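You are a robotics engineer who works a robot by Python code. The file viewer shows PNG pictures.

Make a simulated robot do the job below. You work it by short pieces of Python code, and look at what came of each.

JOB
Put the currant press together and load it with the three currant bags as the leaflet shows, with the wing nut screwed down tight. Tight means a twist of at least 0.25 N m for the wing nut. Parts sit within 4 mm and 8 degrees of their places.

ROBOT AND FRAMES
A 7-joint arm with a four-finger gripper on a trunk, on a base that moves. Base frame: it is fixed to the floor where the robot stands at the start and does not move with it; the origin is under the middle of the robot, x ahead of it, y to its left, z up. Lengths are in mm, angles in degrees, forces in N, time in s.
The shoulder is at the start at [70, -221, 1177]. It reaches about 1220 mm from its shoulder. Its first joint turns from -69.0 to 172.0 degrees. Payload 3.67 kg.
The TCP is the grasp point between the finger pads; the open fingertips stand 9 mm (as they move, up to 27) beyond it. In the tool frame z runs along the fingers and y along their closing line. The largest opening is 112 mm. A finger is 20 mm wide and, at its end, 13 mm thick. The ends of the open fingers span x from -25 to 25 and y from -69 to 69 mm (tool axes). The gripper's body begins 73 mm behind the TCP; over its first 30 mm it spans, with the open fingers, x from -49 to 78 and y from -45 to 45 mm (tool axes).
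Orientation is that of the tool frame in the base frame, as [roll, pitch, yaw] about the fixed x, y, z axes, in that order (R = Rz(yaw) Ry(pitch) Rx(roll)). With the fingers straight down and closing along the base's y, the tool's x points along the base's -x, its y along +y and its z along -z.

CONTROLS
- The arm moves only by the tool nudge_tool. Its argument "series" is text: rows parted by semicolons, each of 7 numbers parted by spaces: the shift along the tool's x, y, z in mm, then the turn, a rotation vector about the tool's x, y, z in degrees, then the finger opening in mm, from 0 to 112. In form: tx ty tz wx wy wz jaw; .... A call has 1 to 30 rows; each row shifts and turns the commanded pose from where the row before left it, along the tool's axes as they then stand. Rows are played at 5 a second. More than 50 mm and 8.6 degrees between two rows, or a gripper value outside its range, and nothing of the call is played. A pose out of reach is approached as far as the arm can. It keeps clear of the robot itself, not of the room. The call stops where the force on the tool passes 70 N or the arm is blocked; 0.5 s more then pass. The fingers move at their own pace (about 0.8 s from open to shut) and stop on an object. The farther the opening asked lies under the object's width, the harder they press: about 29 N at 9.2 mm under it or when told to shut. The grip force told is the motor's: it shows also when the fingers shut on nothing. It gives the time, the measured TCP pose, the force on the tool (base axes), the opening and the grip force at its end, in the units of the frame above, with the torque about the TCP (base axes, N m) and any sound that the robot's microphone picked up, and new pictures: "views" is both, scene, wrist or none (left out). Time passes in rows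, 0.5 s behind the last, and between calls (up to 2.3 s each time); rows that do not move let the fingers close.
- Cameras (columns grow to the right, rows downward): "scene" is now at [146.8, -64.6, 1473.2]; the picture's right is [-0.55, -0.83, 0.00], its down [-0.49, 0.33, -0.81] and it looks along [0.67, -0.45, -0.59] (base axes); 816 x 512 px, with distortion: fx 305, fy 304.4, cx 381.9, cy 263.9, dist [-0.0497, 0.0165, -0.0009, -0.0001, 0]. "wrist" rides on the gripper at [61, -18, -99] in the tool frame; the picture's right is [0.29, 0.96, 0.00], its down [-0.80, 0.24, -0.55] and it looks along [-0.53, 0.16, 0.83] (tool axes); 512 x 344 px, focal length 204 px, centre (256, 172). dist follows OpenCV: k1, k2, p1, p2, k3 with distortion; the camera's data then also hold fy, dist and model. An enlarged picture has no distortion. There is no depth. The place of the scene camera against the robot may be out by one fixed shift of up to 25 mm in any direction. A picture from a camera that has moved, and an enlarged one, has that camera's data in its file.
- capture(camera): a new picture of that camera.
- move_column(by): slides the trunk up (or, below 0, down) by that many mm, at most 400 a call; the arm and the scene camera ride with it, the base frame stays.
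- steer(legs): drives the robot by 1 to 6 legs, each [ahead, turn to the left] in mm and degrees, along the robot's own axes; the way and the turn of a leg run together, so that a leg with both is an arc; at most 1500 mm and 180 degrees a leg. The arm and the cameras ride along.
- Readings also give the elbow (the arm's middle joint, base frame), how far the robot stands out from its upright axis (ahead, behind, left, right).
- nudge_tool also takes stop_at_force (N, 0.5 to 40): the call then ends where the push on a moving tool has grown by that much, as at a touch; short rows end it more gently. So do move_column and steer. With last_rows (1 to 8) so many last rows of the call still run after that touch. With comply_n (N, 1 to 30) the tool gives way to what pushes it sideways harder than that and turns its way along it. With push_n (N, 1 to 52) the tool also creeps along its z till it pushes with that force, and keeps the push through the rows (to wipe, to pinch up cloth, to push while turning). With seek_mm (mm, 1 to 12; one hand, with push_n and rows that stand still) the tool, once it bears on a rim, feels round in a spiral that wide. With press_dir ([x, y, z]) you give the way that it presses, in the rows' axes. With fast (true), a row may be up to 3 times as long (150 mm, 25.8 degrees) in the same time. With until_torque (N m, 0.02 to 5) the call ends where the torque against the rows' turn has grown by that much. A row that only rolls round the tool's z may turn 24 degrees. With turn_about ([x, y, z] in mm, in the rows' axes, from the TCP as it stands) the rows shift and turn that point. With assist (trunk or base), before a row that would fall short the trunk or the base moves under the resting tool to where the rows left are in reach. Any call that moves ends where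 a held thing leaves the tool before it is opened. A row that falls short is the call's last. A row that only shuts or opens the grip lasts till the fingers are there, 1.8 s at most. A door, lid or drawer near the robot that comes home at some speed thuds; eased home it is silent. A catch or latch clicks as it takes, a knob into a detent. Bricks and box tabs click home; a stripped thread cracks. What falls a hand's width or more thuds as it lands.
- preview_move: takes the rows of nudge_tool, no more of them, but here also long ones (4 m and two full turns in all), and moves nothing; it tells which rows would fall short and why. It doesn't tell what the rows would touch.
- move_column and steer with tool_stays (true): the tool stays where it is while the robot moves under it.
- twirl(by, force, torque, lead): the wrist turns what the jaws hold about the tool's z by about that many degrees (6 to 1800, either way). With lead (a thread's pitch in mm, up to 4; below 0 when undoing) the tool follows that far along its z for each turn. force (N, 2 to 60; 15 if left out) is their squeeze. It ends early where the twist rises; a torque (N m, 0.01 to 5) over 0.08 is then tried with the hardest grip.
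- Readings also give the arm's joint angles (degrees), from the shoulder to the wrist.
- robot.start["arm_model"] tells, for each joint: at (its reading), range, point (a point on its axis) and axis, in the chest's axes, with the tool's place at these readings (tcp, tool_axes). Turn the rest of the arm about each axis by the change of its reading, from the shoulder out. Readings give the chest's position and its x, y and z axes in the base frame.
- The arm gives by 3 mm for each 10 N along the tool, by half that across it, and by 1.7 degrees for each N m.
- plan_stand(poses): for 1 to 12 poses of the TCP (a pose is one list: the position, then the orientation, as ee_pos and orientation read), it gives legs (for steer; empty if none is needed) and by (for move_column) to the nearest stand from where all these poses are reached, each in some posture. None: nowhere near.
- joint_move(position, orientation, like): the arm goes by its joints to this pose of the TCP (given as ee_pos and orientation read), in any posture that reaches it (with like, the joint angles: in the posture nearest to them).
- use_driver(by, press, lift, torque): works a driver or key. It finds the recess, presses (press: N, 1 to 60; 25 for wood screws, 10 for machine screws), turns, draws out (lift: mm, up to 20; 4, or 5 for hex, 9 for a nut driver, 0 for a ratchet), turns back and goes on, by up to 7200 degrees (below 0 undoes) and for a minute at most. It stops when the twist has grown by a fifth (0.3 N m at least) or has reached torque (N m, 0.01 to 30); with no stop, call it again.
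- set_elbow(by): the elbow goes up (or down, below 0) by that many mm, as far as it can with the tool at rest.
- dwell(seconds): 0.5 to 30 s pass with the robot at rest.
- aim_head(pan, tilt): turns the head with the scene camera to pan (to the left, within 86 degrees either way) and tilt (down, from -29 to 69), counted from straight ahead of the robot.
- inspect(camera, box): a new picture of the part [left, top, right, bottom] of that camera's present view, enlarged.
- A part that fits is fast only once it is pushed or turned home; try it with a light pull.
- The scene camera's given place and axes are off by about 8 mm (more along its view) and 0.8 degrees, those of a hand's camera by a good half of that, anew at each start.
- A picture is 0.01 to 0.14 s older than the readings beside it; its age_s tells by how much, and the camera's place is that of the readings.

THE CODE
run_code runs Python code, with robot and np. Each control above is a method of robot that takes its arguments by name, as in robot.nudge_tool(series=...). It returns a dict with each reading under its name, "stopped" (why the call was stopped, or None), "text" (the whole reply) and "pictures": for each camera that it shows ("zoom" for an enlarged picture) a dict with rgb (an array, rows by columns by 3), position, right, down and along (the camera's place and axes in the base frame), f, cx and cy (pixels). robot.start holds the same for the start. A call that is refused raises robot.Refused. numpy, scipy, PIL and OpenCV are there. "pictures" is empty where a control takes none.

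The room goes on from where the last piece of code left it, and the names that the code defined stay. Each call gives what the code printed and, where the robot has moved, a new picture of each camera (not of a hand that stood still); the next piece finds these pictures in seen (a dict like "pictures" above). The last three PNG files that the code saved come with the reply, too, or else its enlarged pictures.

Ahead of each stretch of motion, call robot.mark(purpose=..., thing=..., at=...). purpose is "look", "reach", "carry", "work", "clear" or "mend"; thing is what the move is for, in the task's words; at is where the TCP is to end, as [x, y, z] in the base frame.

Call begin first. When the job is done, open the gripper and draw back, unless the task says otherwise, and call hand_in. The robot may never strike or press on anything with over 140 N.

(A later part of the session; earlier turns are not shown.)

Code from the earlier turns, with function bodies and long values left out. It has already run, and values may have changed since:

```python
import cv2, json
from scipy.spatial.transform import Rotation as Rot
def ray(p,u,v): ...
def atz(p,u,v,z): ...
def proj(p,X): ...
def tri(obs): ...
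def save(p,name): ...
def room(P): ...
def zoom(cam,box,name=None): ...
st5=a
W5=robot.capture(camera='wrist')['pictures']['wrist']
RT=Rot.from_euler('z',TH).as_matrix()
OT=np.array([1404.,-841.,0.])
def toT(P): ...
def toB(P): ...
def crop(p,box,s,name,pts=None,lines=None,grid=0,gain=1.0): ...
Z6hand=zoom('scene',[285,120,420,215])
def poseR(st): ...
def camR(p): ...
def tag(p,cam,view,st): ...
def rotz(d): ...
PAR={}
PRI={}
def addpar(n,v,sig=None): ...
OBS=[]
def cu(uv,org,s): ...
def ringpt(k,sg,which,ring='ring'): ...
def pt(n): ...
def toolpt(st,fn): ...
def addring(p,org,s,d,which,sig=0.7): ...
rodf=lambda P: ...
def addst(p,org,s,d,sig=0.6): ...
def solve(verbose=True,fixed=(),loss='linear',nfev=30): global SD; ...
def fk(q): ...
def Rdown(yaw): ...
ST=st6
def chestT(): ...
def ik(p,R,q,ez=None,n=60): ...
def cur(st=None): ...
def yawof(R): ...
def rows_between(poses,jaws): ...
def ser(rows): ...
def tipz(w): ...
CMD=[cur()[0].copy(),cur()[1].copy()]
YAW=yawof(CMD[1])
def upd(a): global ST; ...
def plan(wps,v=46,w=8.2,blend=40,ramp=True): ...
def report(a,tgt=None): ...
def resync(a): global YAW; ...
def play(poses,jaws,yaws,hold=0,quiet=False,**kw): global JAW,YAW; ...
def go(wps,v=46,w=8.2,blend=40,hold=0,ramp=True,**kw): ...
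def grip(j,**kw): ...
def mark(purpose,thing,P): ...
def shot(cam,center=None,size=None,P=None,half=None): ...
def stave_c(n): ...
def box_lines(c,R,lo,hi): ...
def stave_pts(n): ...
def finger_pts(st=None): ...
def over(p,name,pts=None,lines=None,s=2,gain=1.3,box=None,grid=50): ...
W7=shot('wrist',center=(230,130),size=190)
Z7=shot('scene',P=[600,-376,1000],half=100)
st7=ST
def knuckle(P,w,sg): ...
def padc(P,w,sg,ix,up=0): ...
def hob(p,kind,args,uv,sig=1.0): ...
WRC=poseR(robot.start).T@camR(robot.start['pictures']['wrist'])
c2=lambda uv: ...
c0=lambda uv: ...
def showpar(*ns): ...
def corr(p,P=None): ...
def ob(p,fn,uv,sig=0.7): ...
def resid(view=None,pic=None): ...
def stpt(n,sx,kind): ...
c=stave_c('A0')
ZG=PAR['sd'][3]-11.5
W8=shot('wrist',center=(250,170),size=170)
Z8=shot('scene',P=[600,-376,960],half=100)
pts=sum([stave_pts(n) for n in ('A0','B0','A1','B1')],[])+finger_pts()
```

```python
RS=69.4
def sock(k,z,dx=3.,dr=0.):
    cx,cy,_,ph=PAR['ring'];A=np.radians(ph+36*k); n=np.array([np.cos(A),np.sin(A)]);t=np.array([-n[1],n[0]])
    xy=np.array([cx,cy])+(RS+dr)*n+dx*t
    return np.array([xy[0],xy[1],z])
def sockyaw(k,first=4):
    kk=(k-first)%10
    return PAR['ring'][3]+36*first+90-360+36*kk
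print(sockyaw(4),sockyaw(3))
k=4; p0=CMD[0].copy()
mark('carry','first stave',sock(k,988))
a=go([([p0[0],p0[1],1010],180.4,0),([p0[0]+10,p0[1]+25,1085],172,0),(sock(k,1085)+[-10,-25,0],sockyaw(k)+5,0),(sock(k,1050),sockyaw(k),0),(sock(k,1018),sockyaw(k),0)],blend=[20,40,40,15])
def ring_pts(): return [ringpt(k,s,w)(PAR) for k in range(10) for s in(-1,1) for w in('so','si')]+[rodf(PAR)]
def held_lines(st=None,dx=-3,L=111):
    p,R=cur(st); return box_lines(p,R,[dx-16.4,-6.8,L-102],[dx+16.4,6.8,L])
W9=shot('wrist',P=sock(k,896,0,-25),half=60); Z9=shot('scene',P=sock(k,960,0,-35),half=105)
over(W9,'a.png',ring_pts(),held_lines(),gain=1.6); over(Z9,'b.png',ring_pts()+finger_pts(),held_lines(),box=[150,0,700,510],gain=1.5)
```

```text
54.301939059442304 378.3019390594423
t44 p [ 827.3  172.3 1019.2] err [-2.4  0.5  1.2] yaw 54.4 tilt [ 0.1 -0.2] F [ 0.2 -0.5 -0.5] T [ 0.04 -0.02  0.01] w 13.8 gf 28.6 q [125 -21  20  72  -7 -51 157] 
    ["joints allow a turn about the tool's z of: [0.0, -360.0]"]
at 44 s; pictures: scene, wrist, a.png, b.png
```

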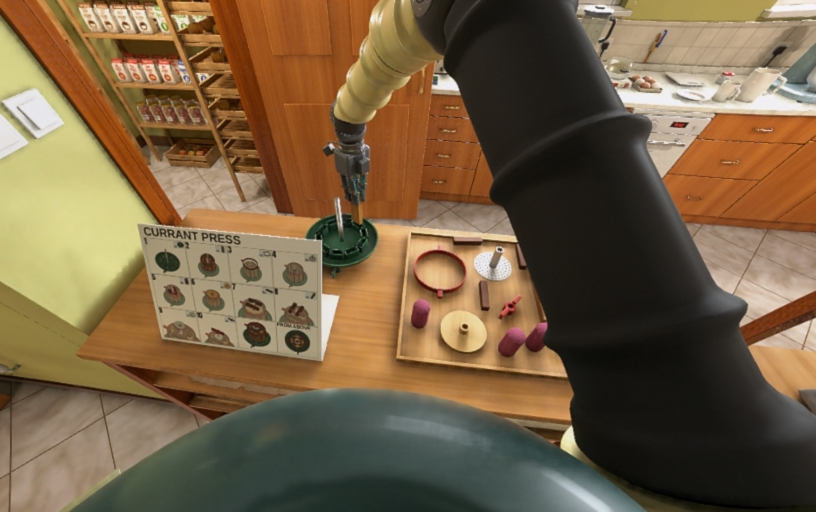

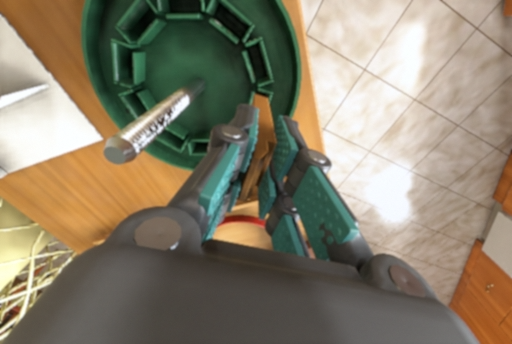

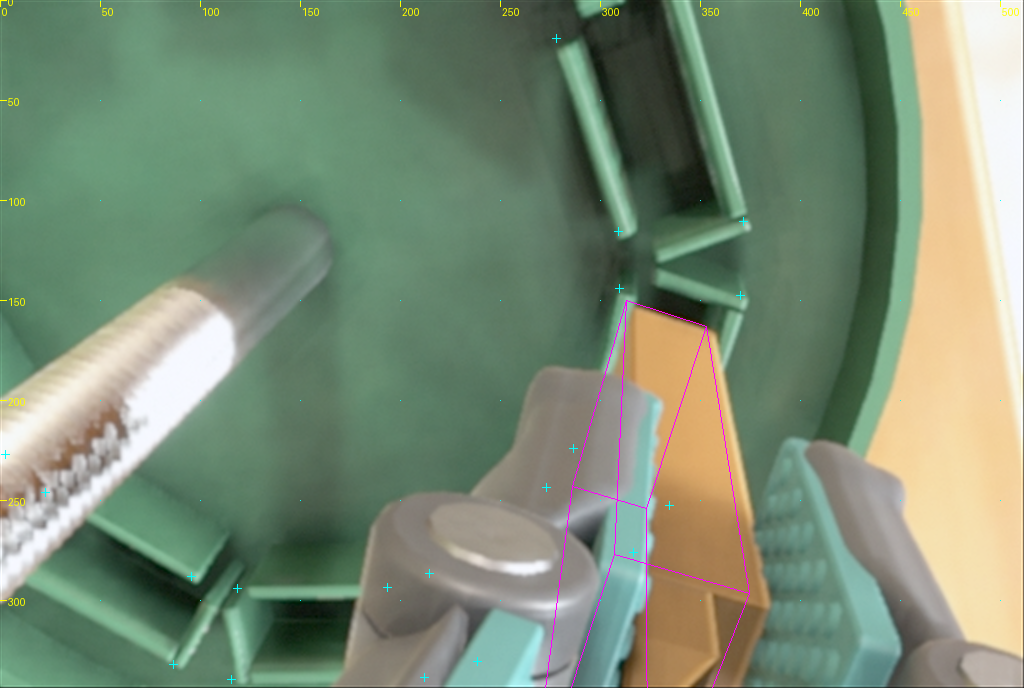

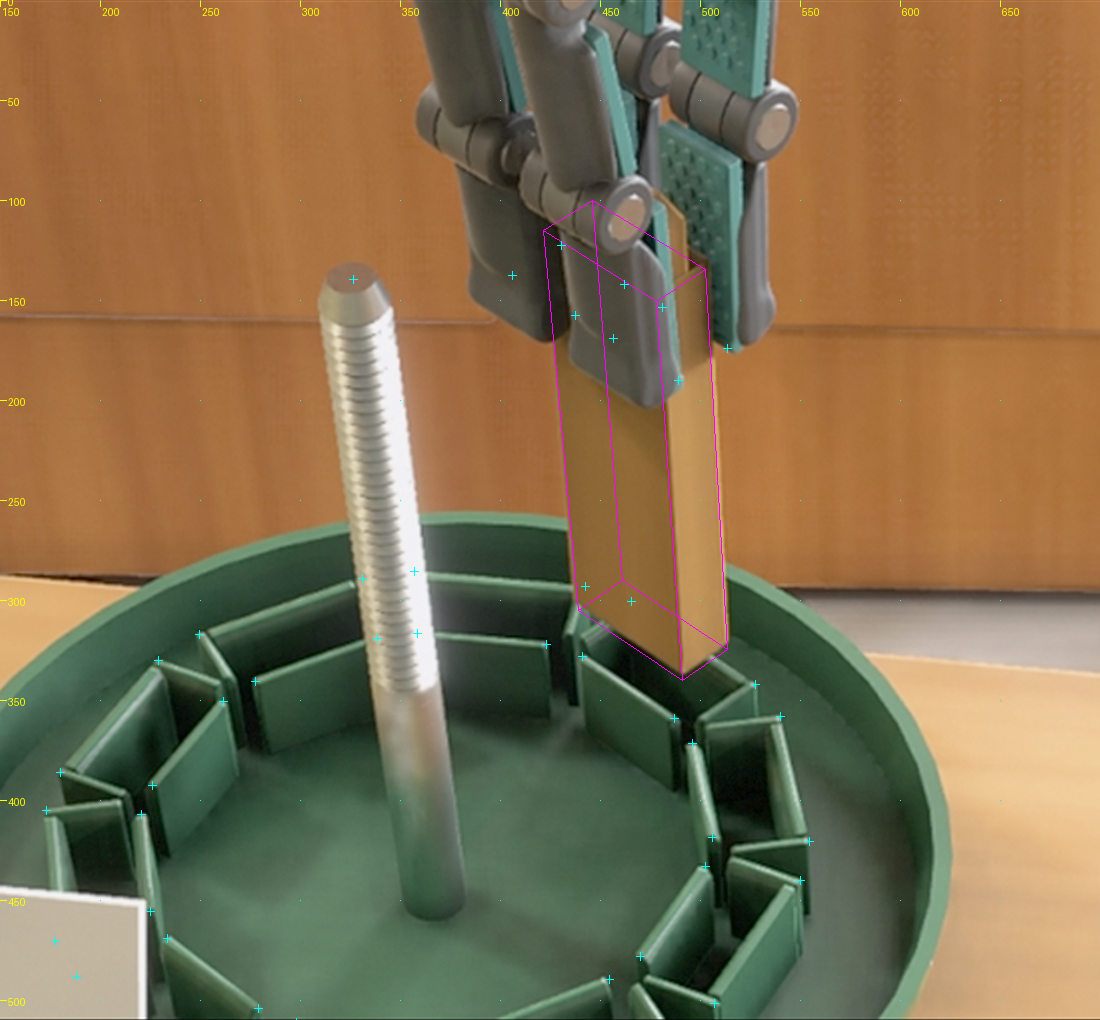

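```python
st9=ST
W9b=shot('wrist',center=(190,85),size=170)
over(W9b,'a.png',ring_pts(),gain=1.7)
W9c=shot('wrist',center=(262,85),size=58)
def pocket_lines(k,z=None,r0=61.7,r1=77.2,w=17.3):
    cx,cy,zt,ph=PAR['ring']; return [L for L in box_lines(np.array([cx,cy,z or zt]),rotz(ph+36*k),[r0,-w,0],[r1,w,0]) if np.linalg.norm(L[0]-L[1])>1]
over(W9c,'b.png',ring_pts(),pocket_lines(4)+pocket_lines(5),gain=1.7); print(W9c['f'])
```

```text
1212.5
at 44 s; pictures: a.png, b.png
```

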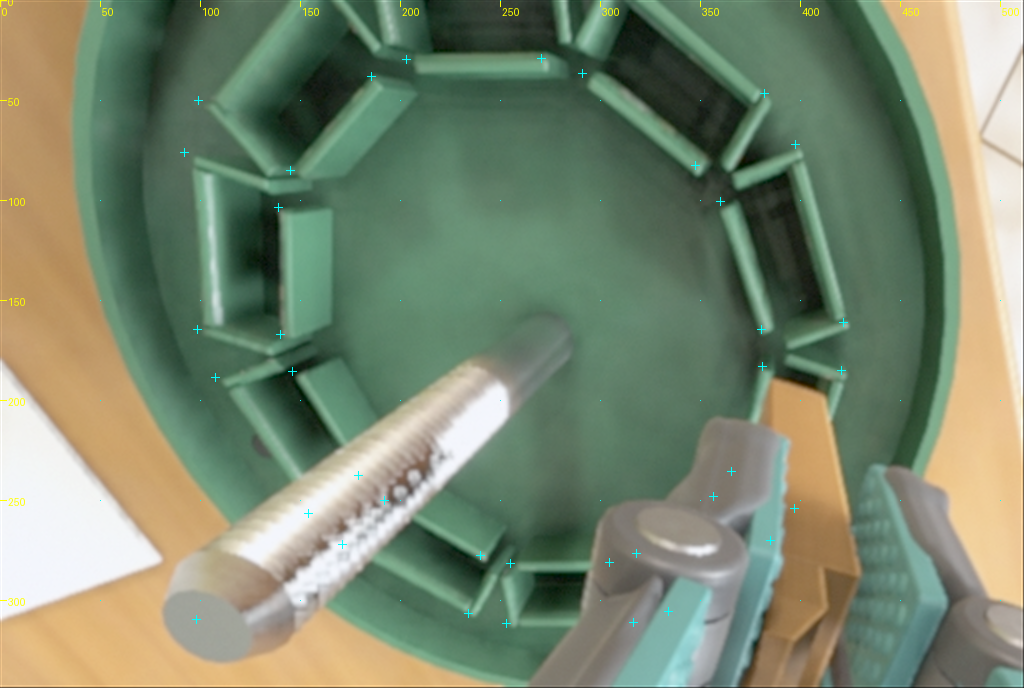

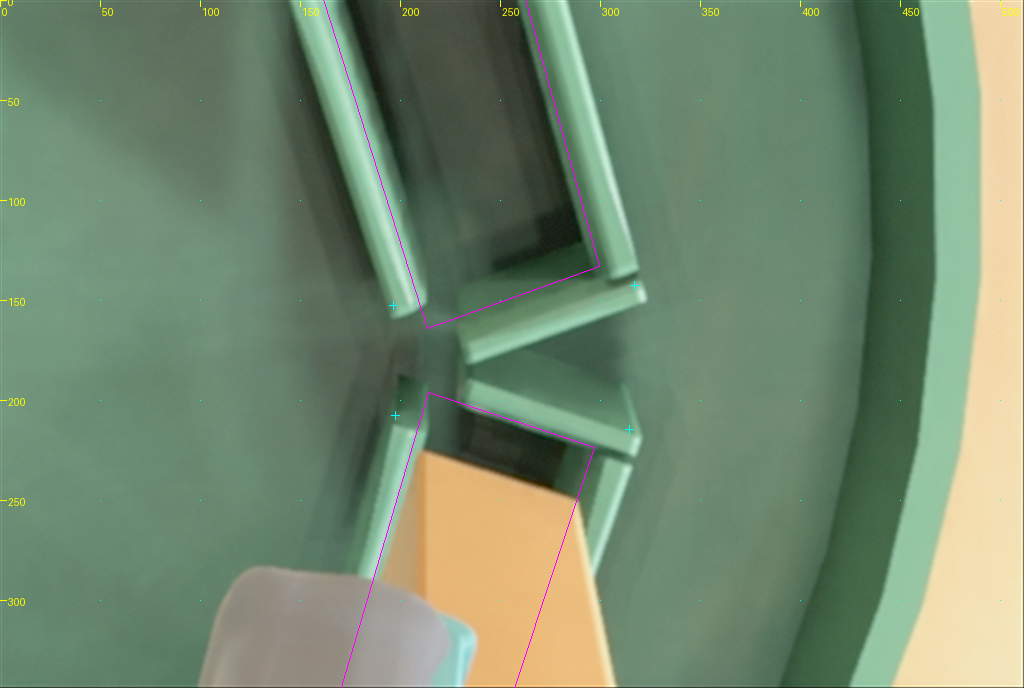

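```python
addring(W9b,(0,0),2,{(5,-1):(850,327),(5,1):(801,150),(6,-1):(771,102),(8,1):(207,106),(9,-1):(194,158),(9,1):(203,331),(0,-1):(222,384),(1,1):(473,616),(4,1):(846,376)},'so',0.8)
addring(W9b,(0,0),2,{(5,-1):(768,331),(5,1):(726,207),(6,-1):(702,171),(6,1):(590,81),(7,-1):(549,63),(7,1):(416,64),(8,-1):(378,81),(8,1):(299,173),(9,-1):(285,211),(9,1):(287,339),(0,-1):(300,376),(1,1):(485,556)},'si',0.8)
ob(W9b,rodf,c0((207,624)),1.5)
addring(W9c,(0,0),2,{(5,-1):(647,299),(4,1):(641,442)},'so',1.5); addring(W9c,(0,0),2,{(5,-1):(408,312),(4,1):(408,428)},'si',1.5)
addring(Z9,(150,0),2,{(4,-1):(756,684),(3,1):(780,716),(3,-1):(809,841),(6,1):(201,635),(7,-1):(159,661),(7,1):(62,772)},'so',0.8)
addring(Z9,(150,0),2,{(4,-1):(675,721),(4,1):(582,657),(5,-1):(546,645),(6,1):(256,681),(7,1):(153,786)},'si',0.8)
ob(Z9,rodf,c2((352,277)),0.8)
def rectpt(n,sx,sy):
    def f(P):
        x,y,z,yw=P[n]; return np.array([x,y,z])+Rdown(yw)@np.array([sx*P['sd'][0]/2,sy*P['sd'][2]/2,0])
    return f
p,R=cur(); addpar('h9',np.r_[p+R@[-3,0,111],54.3],[5,5,5,1])
ob(W9c,rectpt('h9',1,-1),c0((423,451)),1.2);ob(W9c,rectpt('h9',1,1),c0((578,499)),1.2)
for sx,sy,uv in((-1,-1,(682,675)),(-1,1,(728,648)),(1,-1,(577,607))): ob(Z9,rectpt('h9',sx,sy),c2(uv))
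solve();showpar('ring','so','si','rodz','sd','h9','w_dt','w_dr','V'+W9b['view'],'V'+Z9['view'],'A0','A1')
print('in hand',(PAR['h9'][:3]-p)@R,'off socket (tool axes)',(PAR['h9'][:3]-sock(4,PAR['ring'][2],0))@R)
over(W9c,'b.png',ring_pts(),pocket_lines(4)+pocket_lines(5),gain=1.7)
```

```text
4 ['v6 n33 rms0.77 max3.5', 'w5 n38 rms0.53 max1.5', 'v0 n21 rms0.79 max2.9', 'v5 n1 rms1.15 max1.6', 'v4 n1 rms0.22 max0.3', 'v6 n24 rms0.43 max1.4', 'v4 n24 rms0.42 max1.2', 'v0 n25 rms0.62 max3.5', 'v5 n22 rms0.51 max1.4', 'v6 n9 rms1.79 max3.8', 's372 n19 rms1.16 max2.8', 'tool n11 rms1.63 max3.3', 'tool n6 rms1.14 max2.4', 'w372 n8 rms0.78 max1.7', 'w437 n22 rms0.59 max1.5', 'w437 n6 rms0.92 max2.4', 's437 n15 rms0.43 max1.1']
ring [772.1  209.54 895.6  180.24] [0.6  0.47 1.73 0.07]
so [79.56 19.65] [0.12 0.06]
si [59.52 14.54] [0.1  0.06]
rodz [1039.84] [1.71]
sd [ 32.94 949.79  13.46 969.74 847.64] [0.11 1.73 0.13 1.73 1.82]
h9 [826.38 169.83 908.8   54.44] [0.63 0.48 1.74 0.45]
w_dt [-1.75  1.48 -1.88] [0.43 0.99 1.45]
w_dr [-0.01  0.19 -0.5 ] [0.1  0.09 0.08]
Vw437 [ 0.01 -0.59  0.02  0.06 -0.02 -0.04] [0.63 0.52 0.48 0.09 0.08 0.08]
Vs437 [ 0.17  0.11 -0.06  0.01 -0.01  0.  ] [0.65 0.64 0.64 0.06 0.06 0.07]
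A0 [ 594.29 -371.38    1.27] [0.49 0.41 0.34]
A1 [ 649.33 -371.16    1.04] [0.55 0.42 0.45]
in hand [ -2.88   0.52 110.39] off socket (tool axes) [ -0.46  -2.12 -13.21]
at 44 s; pictures: b.png
```

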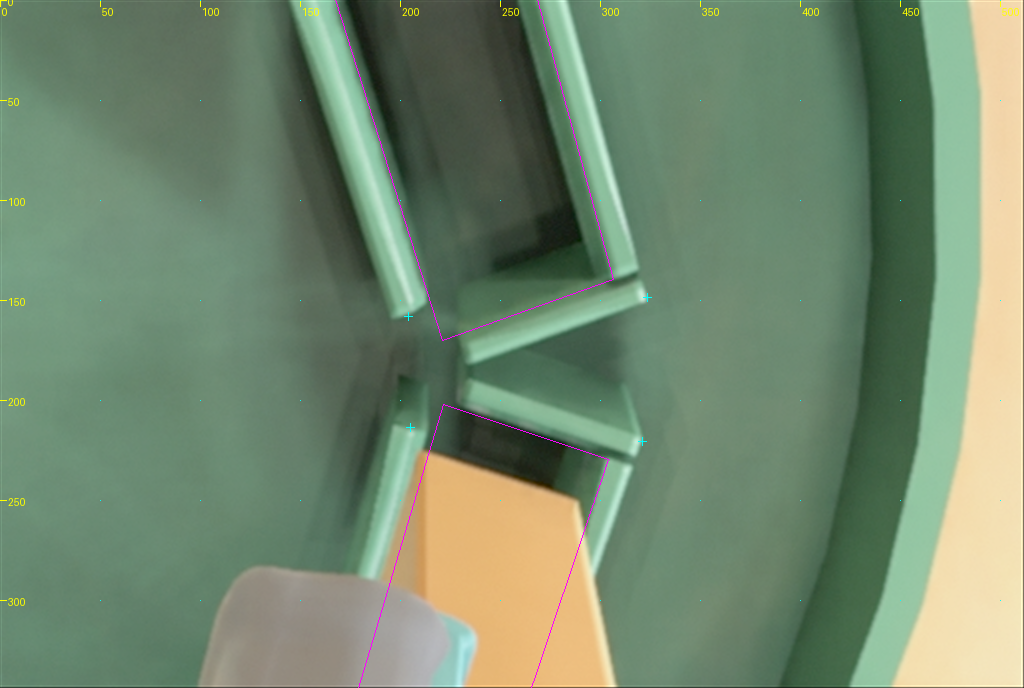

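```python
RS=69.1
d=CMD[1]@np.array([0.4,1.8,0]); q=CMD[0]+d
a=go([([q[0],q[1],1012],None,0),([q[0],q[1],982],None,0)],v=5,blend=2,ramp=False,stop_at_force=8)
Z10=shot('scene',P=sock(4,940,0,-35),half=105)
over(Z10,'b.png',None,held_lines(L=110.4),box=[150,0,700,510],gain=1.5)
```

```text
t46 p [829.8 171.  984.9] err [-1.6 -0.   2.9] yaw 54.5 tilt [-0.1 -0.1] F [-0.4 -0.8  1.3] T [-0.03  0.05 -0.03] w 13.8 gf 28.8 q [122 -21  20  71  -8 -49 158] STOP:stopped in row 8: the force on the tool changed by as much as was asked; the commanded pose now lies on the row's line, as far along as the tool got
    ["joints allow a turn about the tool's z of: [0.0, -360.0]", "stopped in row 8: the force on the tool changed by as much as was asked; the commanded pose now lies on the row's line, as far along as the tool got"]
at 46 s; pictures: scene, wrist, b.png
```

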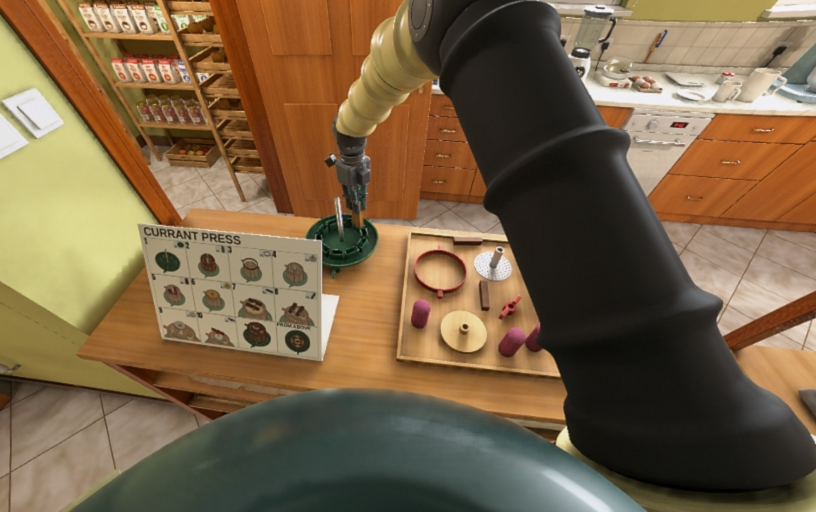

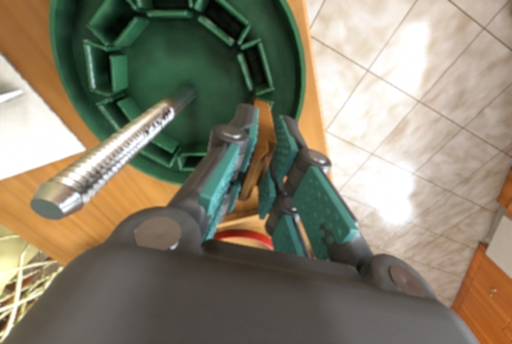

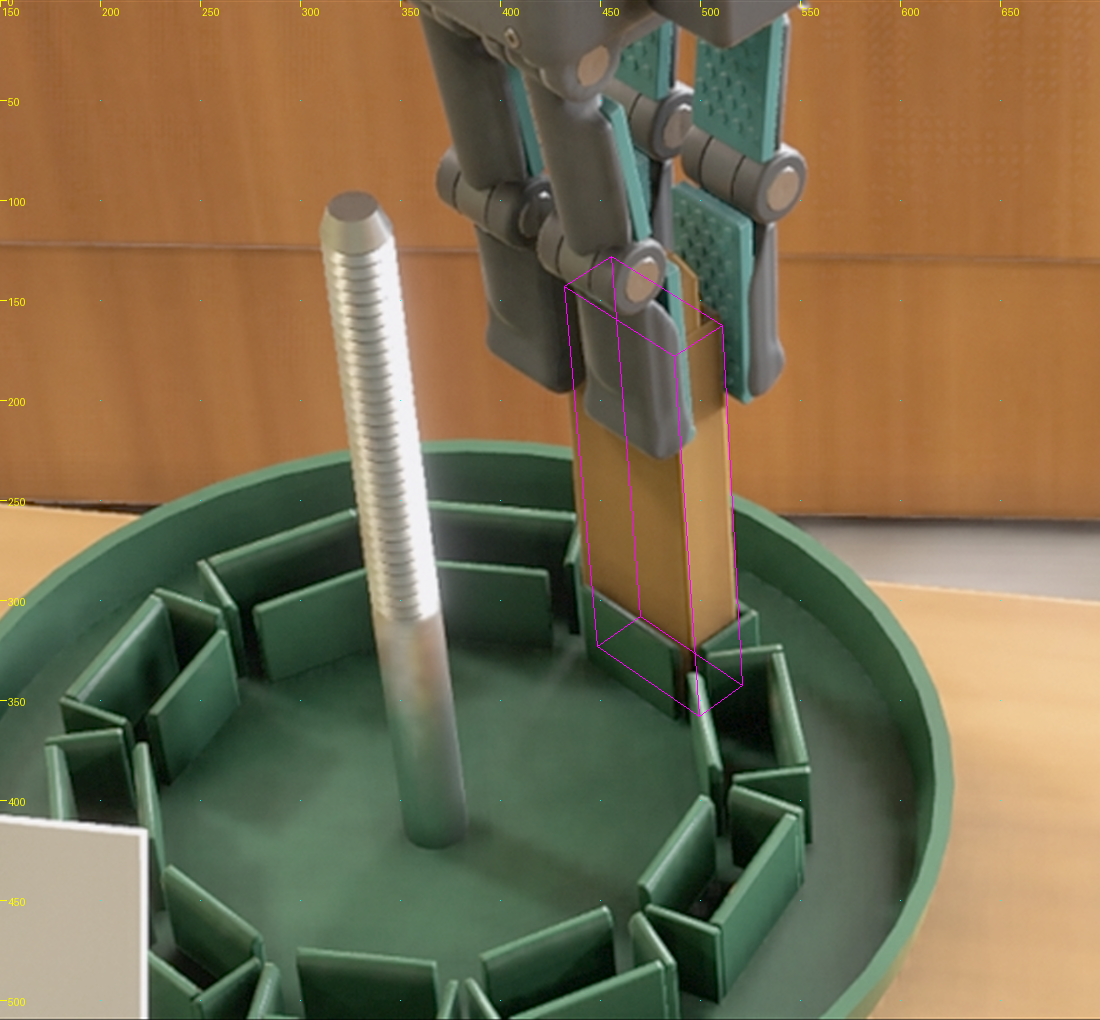

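```python
ZG=958.5
def release_and_pick(n,dx=3.,jrel=30):
    p0=CMD[0].copy();y0=YAW
    mark('clear','stave in its socket',[p0[0],p0[1],1075])
    grip(jrel,quiet=True)
    c=stave_c(n); g=np.array([c[0]-dx,c[1],ZG])
    mark('reach','next stave',g)
    dy=np.sign(180.4-y0)*min(4,abs(180.4-y0))
    a=go([([p0[0],p0[1],1035],y0,jrel),([p0[0],p0[1]-5,1095],y0+dy,36),([g[0],g[1]+10,1085],180.4-dy,40),([g[0],g[1],1015],180.4,40),(g,180.4,36)],blend=[15,35,45,15],quiet=True)
    report(a,g)
    e=cur(a)[0]-g
    CMD[0]=CMD[0]+e*0.8
    a=play([(g+[0,0,0] if np.abs(e[:2]).max()>1.2 else CMD[0],CMD[1])]*1,[20],[YAW],quiet=True) if False else a
    a=play([(CMD[0]-e*0.8,CMD[1]),(CMD[0]-e*0.8,CMD[1])],[0,0],[YAW,YAW],hold=1)
    return a
def carry(k,dx=3.,zh=1016.,yaw=None,tilt=None,dr=0):
    p0=CMD[0].copy(); y=sockyaw(k) if yaw is None else yaw
    mark('carry','stave',sock(k,985))
    dy=np.sign(y-180.4)*min(5,abs(y-180.4)/3)
    zt=1125
    T=[] if tilt is None else [tilt]
    wps=[([p0[0],p0[1],1010],180.4,0),([p0[0],p0[1]+20,zt],180.4+dy,0)]
    s=sock(k,zt,dx,dr)
    if sock(k,0)[1]>PAR['ring'][1]-30: zt=1172; wps[1]=([p0[0],p0[1]+20,1120],180.4+dy,0); wps.append(([s[0]*.7+p0[0]*.3,60,zt],y-(y-180.4)*.3,0)); s[2]=zt
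    else: zt=1140; s[2]=zt
    wps+=[(s,y-dy*.5,0),(sock(k,1100,dx,dr),y,0,*T),(sock(k,zh,dx,dr),y,0,*T)]
    return go(wps,blend=[20]+[40]*(len(wps)-4)+[25,15])
a=release_and_pick('A1')
assert 10<a['grip_width']<17
a=carry(5)
Wh=shot('wrist',center=(262,85),size=58); over(Wh,'a.png',ring_pts(),pocket_lines(5,r0=61,w=16.7)+held_lines(L=110.4),gain=1.7)
Zh=shot('scene',P=sock(5,950,0,-35),half=105); over(Zh,'b.png',None,held_lines(L=110.4),box=[150,0,700,510],gain=1.5)
```

```text
t51 p [ 644.8 -375.8  957.1] err [-1.5  2.1 -1.4] yaw 179.9 tilt [0.3 0.1] F [-0.4 -0.5  0.4] T [-0.02  0.    0.01] w 35.5 gf 0.1 q [135  42  14 114 -68 -43  39] 
    ["joints allow a turn about the tool's z of: [240.0, -210.0]"]
t52 p [ 646.8 -377.2  958.1] err [ 0.5  0.7 -0.4] yaw -179.4 tilt [0.2 0.1] F [-0.8  0.1 -0.3] T [ 0.01 -0.02 -0.04] w 14.0 gf 28.4 q [135  42  14 114 -68 -43  39] 
    ['mean force: [0.63, 0.19, 0.36]', "joints allow a turn about the tool's z of: [240.0, -210.0]"]
t57 p [ 840.7  212.7 1016. ] err [-0.5 -0.1  0. ] yaw 90.4 tilt [ 0.2 -0.1] F [-0.4 -0.4  0.1] T [ 0.02 -0.    0.02] w 14.0 gf 29.3 q [118 -16  32  64 -25 -57 132] 
    ["joints allow a turn about the tool's z of: [40.0, -320.0]"]
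at 57 s; pictures: scene, wrist, a.png, b.png
```

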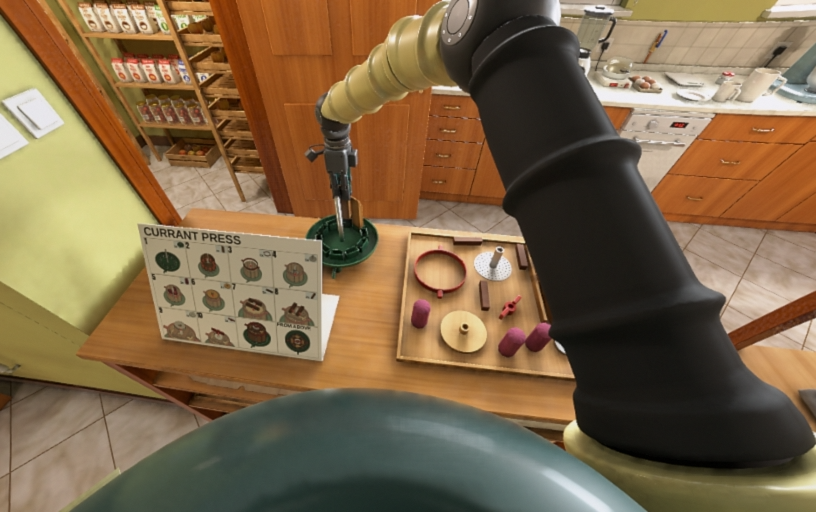

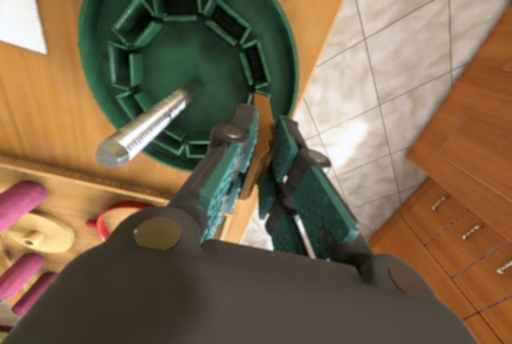

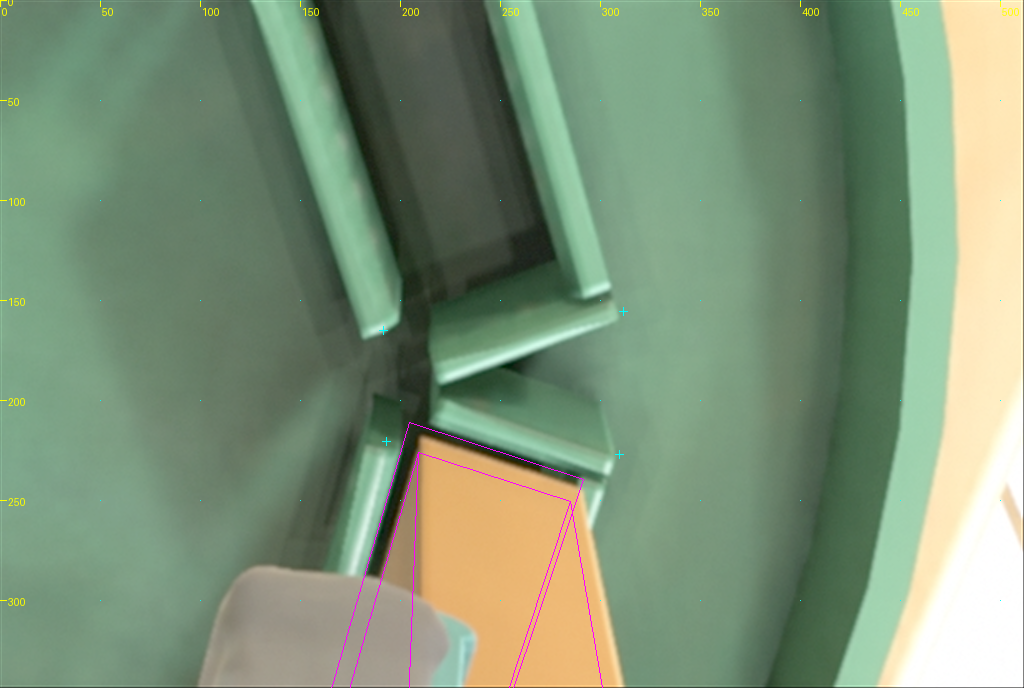

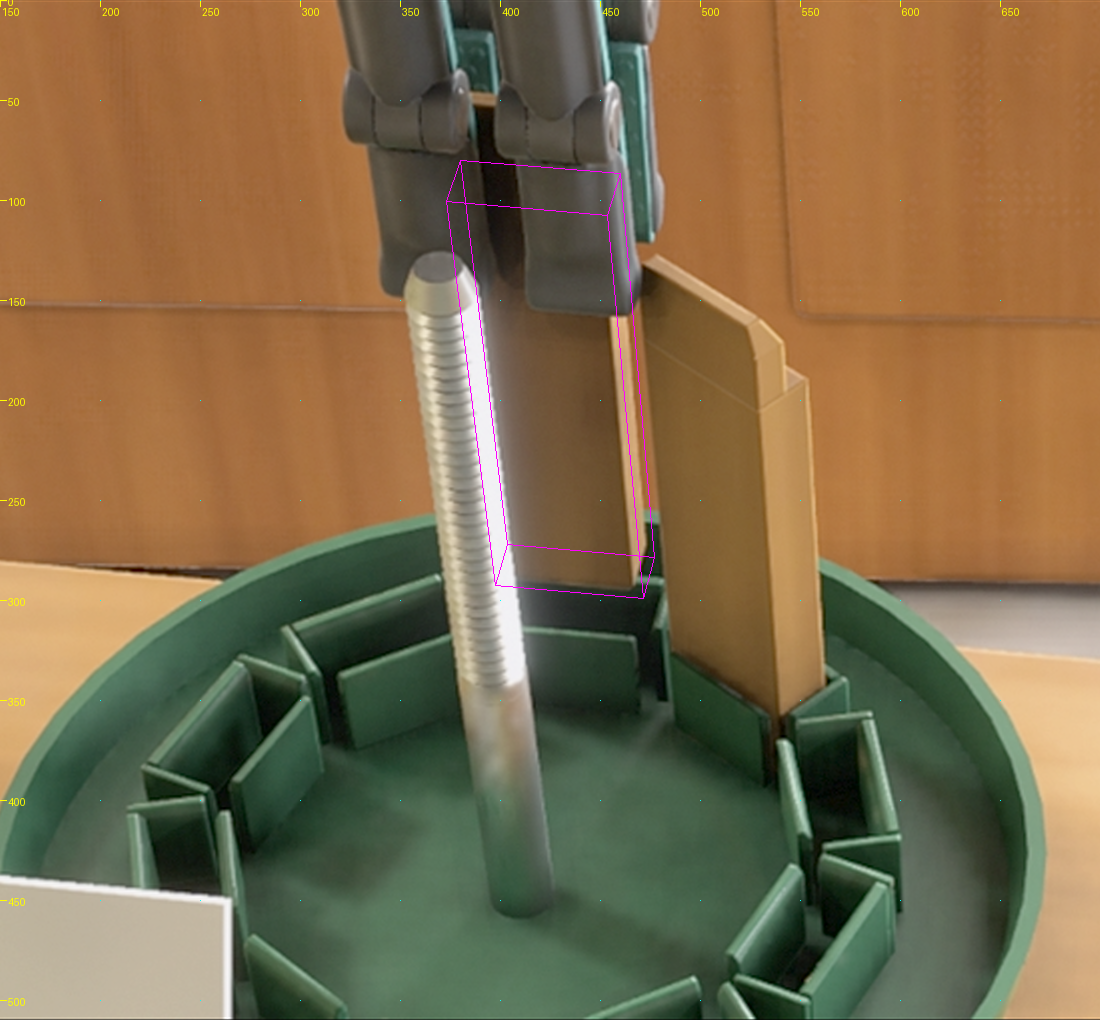

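```python
def sock_off(Wp,k,picks,L=110.4):
    """picks (2x crop): so(k+1,-), so(k,+), si(k+1,-), si(k,+), stave inner corner, stave outer corner"""
    q=corr(Wp);zt=PAR['ring'][2];p,R=cur()
    m=[ringpt(k+1,-1,'so'),ringpt(k,1,'so'),ringpt(k+1,-1,'si'),ringpt(k,1,'si')]
    sh=np.mean([atz(q,*c0(u),zt)-f(PAR) for u,f in zip(picks[:4],m) if u],0)
    e=np.mean([atz(q,*c0(u),p[2]-L) for u in picks[4:]],0)-R[:,0]*PAR['sd'][0]/2
    Rk=Rdown(PAR['ring'][3]+36*k+90)
    off=(e-sh-sock(k,0,0))@Rk
    print('ring shift',(sh@Rk)[:2],'in hand',((e-p)@R)[:2],'off',off[:2])
    return -(Rk@np.r_[off[:2],0])
def insert(d,zend=982):
    q=CMD[0]+d; z=CMD[0][2]
    a=go([([q[0],q[1],z-4],None,0),([q[0],q[1],zend],None,0)],v=5,blend=2,ramp=False,stop_at_force=8)
    return a
d=sock_off(Wh,5,[(620,319),(615,464),(380,331),(378,448),(420,435),(580,486)])
a=insert(d)
```

```text
ring shift [-0.59 -0.25] in hand [-1.66  0.03] off [ 2.2  -0.04]
t58 p [841.8 211.1 984.5] err [0.6 0.5 2.5] yaw 90.3 tilt [0.2 0.2] F [-0.3 -0.3  2.9] T [-0.03  0.11 -0.05] w 14.0 gf 28.9 q [116 -17  31  64 -25 -55 132] 
    ["joints allow a turn about the tool's z of: [40.0, -320.0]"]
at 59 s; pictures: scene, wrist
```

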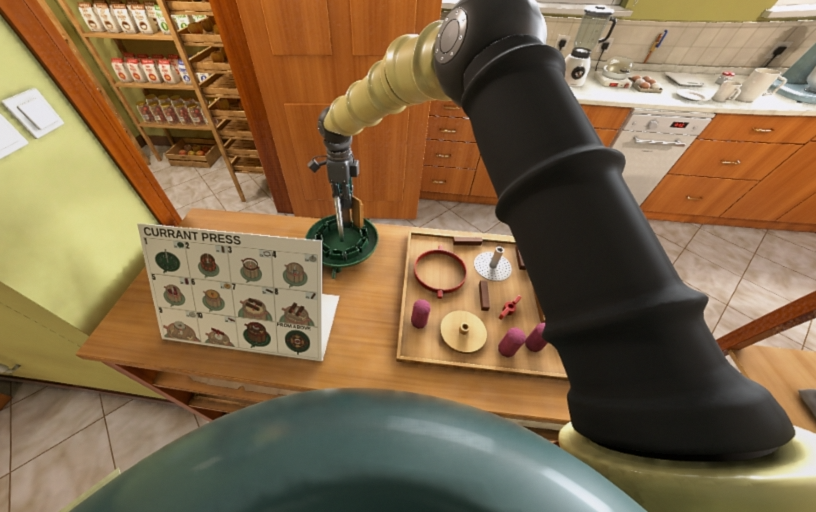

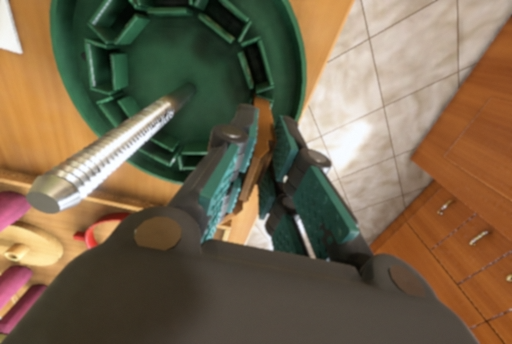

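```python
def release_and_pick(n,dx=3.5,jrel=30,zg=None):
    p0=CMD[0].copy();y0=YAW
    mark('clear','stave in its socket',[p0[0],p0[1],1075])
    grip(jrel,quiet=True)
    c=stave_c(n); g=np.array([c[0]-dx,c[1],zg or ZG])
    mark('reach','next stave',g)
    dy=np.sign(180.4-y0)*min(4,abs(180.4-y0)/3)
    a=go([([p0[0],p0[1],1035],y0,jrel),([p0[0],p0[1]-3,1105],y0+dy,36),([g[0],g[1]+10,1085],180.4-dy,40),([g[0],g[1],1015],180.4,40),(g,180.4,36)],blend=[15,35,45,15],quiet=True)
    report(a,g); assert not a['stopped']
    e=(cur(a)[0]-g)*0.7
    CMD[0]=CMD[0]+e
    a=play([(g,CMD[1])]*2,[0,0],[YAW,YAW],hold=1)
    assert 10<a['grip_width']<17
    return a
def hoverpics(k):
    global Wh,Zh
    Wh=shot('wrist',center=(262,85),size=58); over(Wh,'a.png',ring_pts(),pocket_lines(k,r0=61,w=16.7)+held_lines(L=110.4),gain=1.7,box=[100,50,400,344],s=2*1)
    over(Wh,'a.png',ring_pts(),pocket_lines(k,r0=61,w=16.7),gain=1.7,box=[0,0,400,344])
    Zh=shot('scene',P=[772,210,960],half=115); over(Zh,'b.png',None,None,box=[150,0,700,510],gain=1.3,s=1,grid=0)
a=release_and_pick('A2'); a=carry(6); hoverpics(6)
```

```text
t64 p [ 704.3 -378.9  958. ] err [ 3.2 -1.3 -0.5] yaw -179.8 tilt [ 0.  -0.1] F [-0.2  0.2 -0.1] T [-0.02 -0.02  0.03] w 35.8 gf 0.1 q [129  44  23 106 -68 -49  37] 
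    ["joints allow a turn about the tool's z of: [230.0, -210.0]"]
t65 p [ 700.3 -378.4  959.3] err [-0.7 -0.8  0.8] yaw -179.8 tilt [-0. -0.] F [-0.9  0.1  0.6] T [ 0.02  0.04 -0.02] w 14.1 gf 28.6 q [129  44  23 107 -68 -49  37] 
    ['mean force: [0.46, -0.11, 0.61]', "joints allow a turn about the tool's z of: [230.0, -210.0]"]
t70 p [ 825.5  252.8 1019.8] err [-0.5  0.   3.8] yaw 126.2 tilt [0.  0.1] F [ 0.7 -0.1  0.6] T [-0.03  0.01  0.02] w 14.1 gf 28.7 q [116 -17  38  62 -32 -60 102] 
    ["joints allow a turn about the tool's z of: [60.0, -290.0]"]
at 70 s; pictures: scene, wrist, a.png, b.png
```

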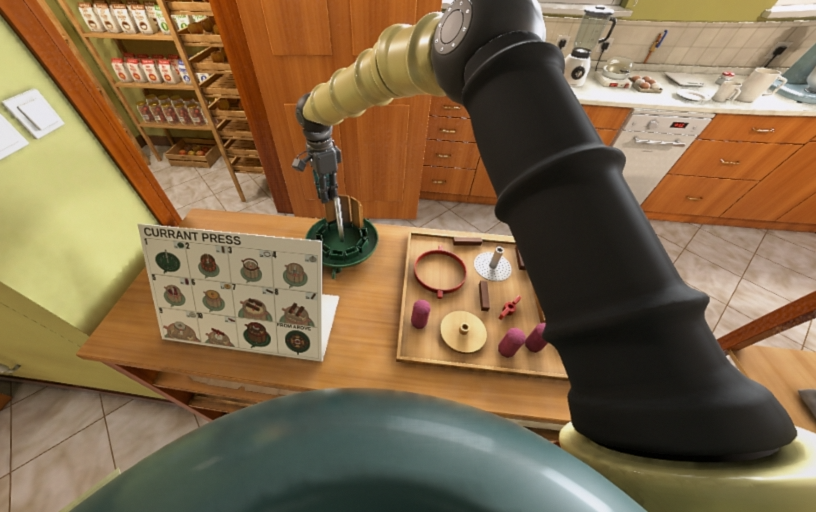

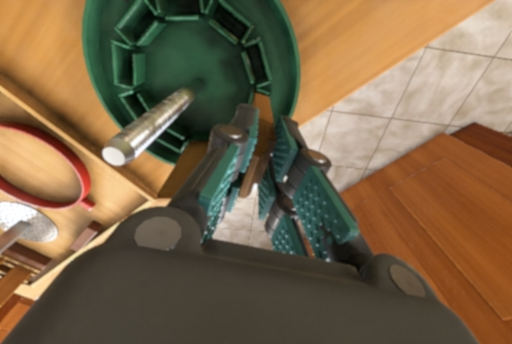

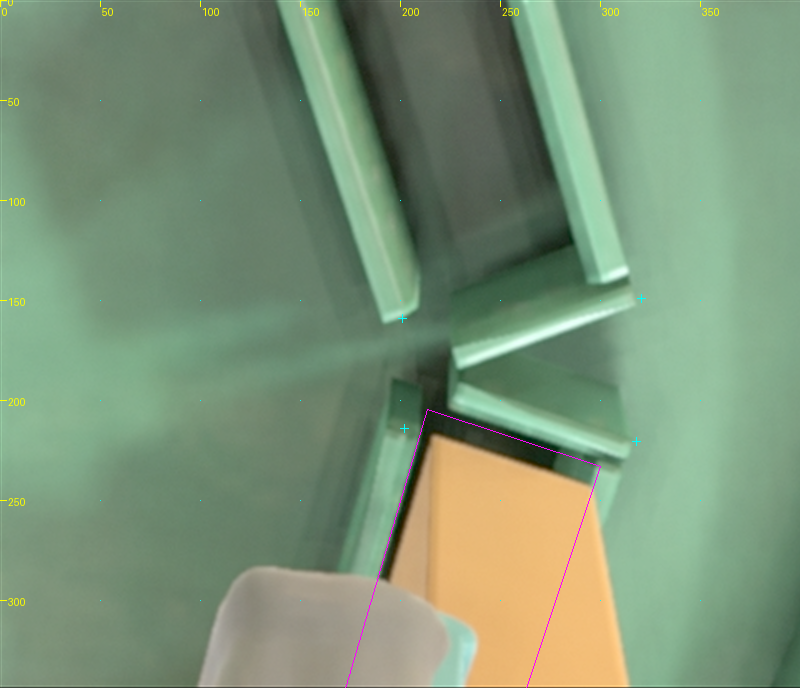

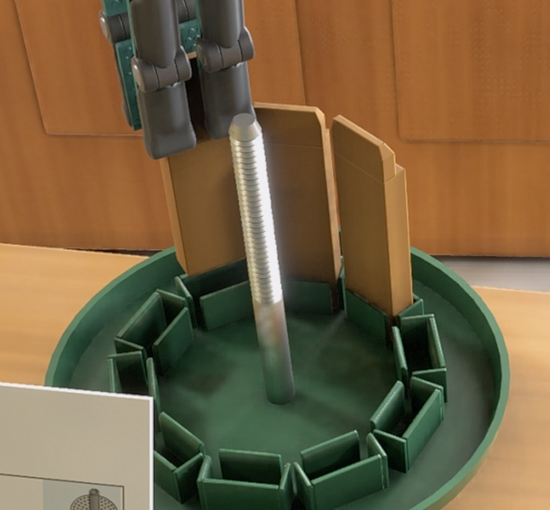

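```python
def step(k,picks,nxt,L=111):
    d=sock_off(Wh,k,picks,L)
    a=insert(d,zend=CMD[0][2]-(cur()[0][2]-982.5))
    z=cur(a)[0][2]
    if z>988.5: print('NOT SEATED'); hoverpics(k); return
    if not a['stopped']: CMD[0][2]=z-0.7
    if nxt:
        release_and_pick(nxt); carry((k+1)%10); hoverpics((k+1)%10)
step(6,[(636,302),(631,444),(401,315),(401,430),(432,434),(591,484)],'A3')
```

```text
ring shift [-0.19 -0.32] in hand [-2.27 -0.31] off [ 1.43 -0.59]
t73 p [826.9 252.1 986.5] err [-0.4  0.1  7.8] yaw 126.1 tilt [0.  0.1] F [-0.4  0.2  0.7] T [-0.02  0.02 -0.04] w 14.1 gf 29.0 q [114 -18  36  62 -31 -58 102] STOP:stopped in row 8: the force on the tool changed by as much as was asked; the commanded pose now lies on the row's line, as far along as the tool got
    ["joints allow a turn about the tool's z of: [70.0, -290.0]", "stopped in row 8: the force on the tool changed by as much as was asked; the commanded pose now lies on the row's line, as far along as the tool got"]
t79 p [ 758.9 -377.4  956.2] err [ 2.8 -0.  -2.3] yaw -179.7 tilt [ 0.4 -0.1] F [ 0.8 -0.5  0.2] T [ 0.01  0.01 -0.01] w 36.0 gf 0.1 q [125  39  25  98 -62 -49  31] 
    ["joints allow a turn about the tool's z of: [230.0, -210.0]"]
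t79 p [ 756.1 -376.5  958. ] err [ 0.   0.9 -0.5] yaw -179.7 tilt [0.4 0. ] F [ 0.  -0.8 -0.3] T [0.03 0.01 0.02] w 14.0 gf 29.2 q [125  39  24  98 -62 -49  31] 
    ['mean force: [0.23, 0.33, -0.11]', "joints allow a turn about the tool's z of: [230.0, -210.0]"]
t85 p [ 789.9  277.9 1016.2] err [-0.5  1.6  0.2] yaw 162.3 tilt [0.2 0. ] F [ 0.2 -0.2 -1.2] T [ 0.    0.   -0.03] w 14.0 gf 29.0 q [116 -16  43  66 -37 -59  72] 
    ["joints allow a turn about the tool's z of: [60.0, -250.0]"]
at 85 s; pictures: scene, wrist, a.png, b.png
```

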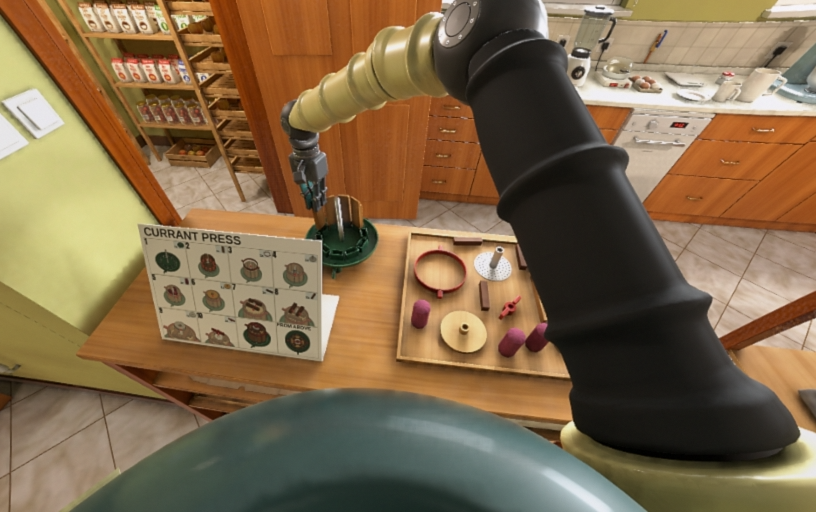

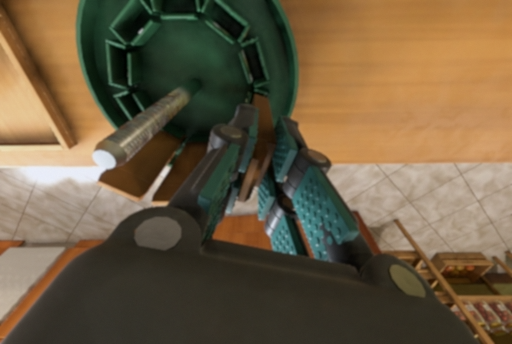

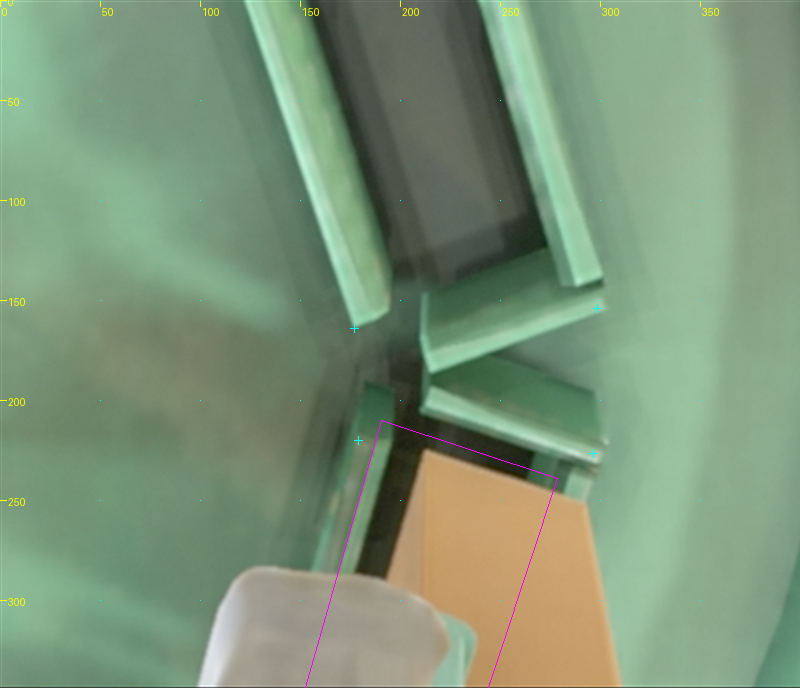

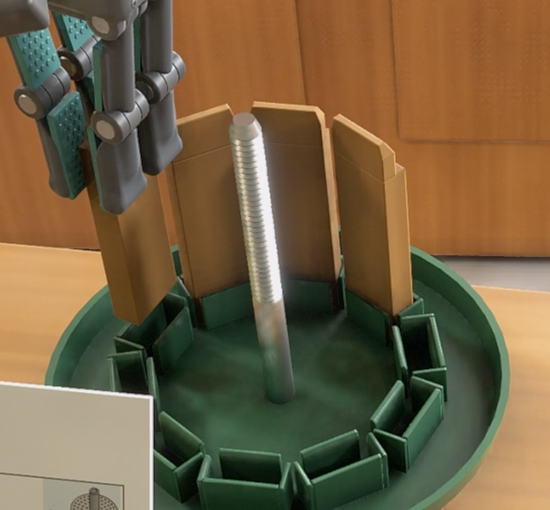

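```python
step(7,[(606,308),(603,450),(373,320),(371,436),(424,449),(585,502)],'A4',L=110.4)
```

```text
ring shift [0.62 0.91] in hand [-2.85  0.84] off [0.65 1.73]
t87 p [789.4 275.6 984.1] err [-1.1  1.2  1.8] yaw 162.4 tilt [ 0.4 -0.2] F [ 2.7  0.1 -0.6] T [ 0.04 -0.19 -0.01] w 14.0 gf 28.8 q [114 -17  42  67 -38 -56  73] 
    ["joints allow a turn about the tool's z of: [60.0, -250.0]"]
t92 p [ 810.1 -379.5  955.8] err [-1.2 -2.  -2.7] yaw -179.7 tilt [ 0.4 -0.2] F [ 0.4 -0.6  0.4] T [ 0.03 -0.01  0.01] w 35.8 gf 0.2 q [121  36  27  89 -57 -51  26] 
    ["joints allow a turn about the tool's z of: [220.0, -200.0]"]
t93 p [ 809.3 -377.6  957.4] err [-2.  -0.  -1.1] yaw -179.7 tilt [ 0.2 -0.1] F [ 0.3 -0.4 -0.4] T [-0.14 -0.01 -0.04] w 13.9 gf 28.6 q [121  36  27  90 -57 -52  26] 
    ['mean force: [0.06, 0.81, 0.2]', "joints allow a turn about the tool's z of: [220.0, -200.0]"]
t98 p [ 747.   276.2 1017.1] err [-0.6  2.   1.1] yaw -161.6 tilt [ 0.2 -0.3] F [ 0.1 -0.5  0.1] T [-0.    0.01 -0.04] w 13.9 gf 28.7 q [117 -14  47  74 -44 -57  44] 
    ["joints allow a turn about the tool's z of: [70.0, -220.0]"]
at 98 s; pictures: scene, wrist, a.png, b.png
```

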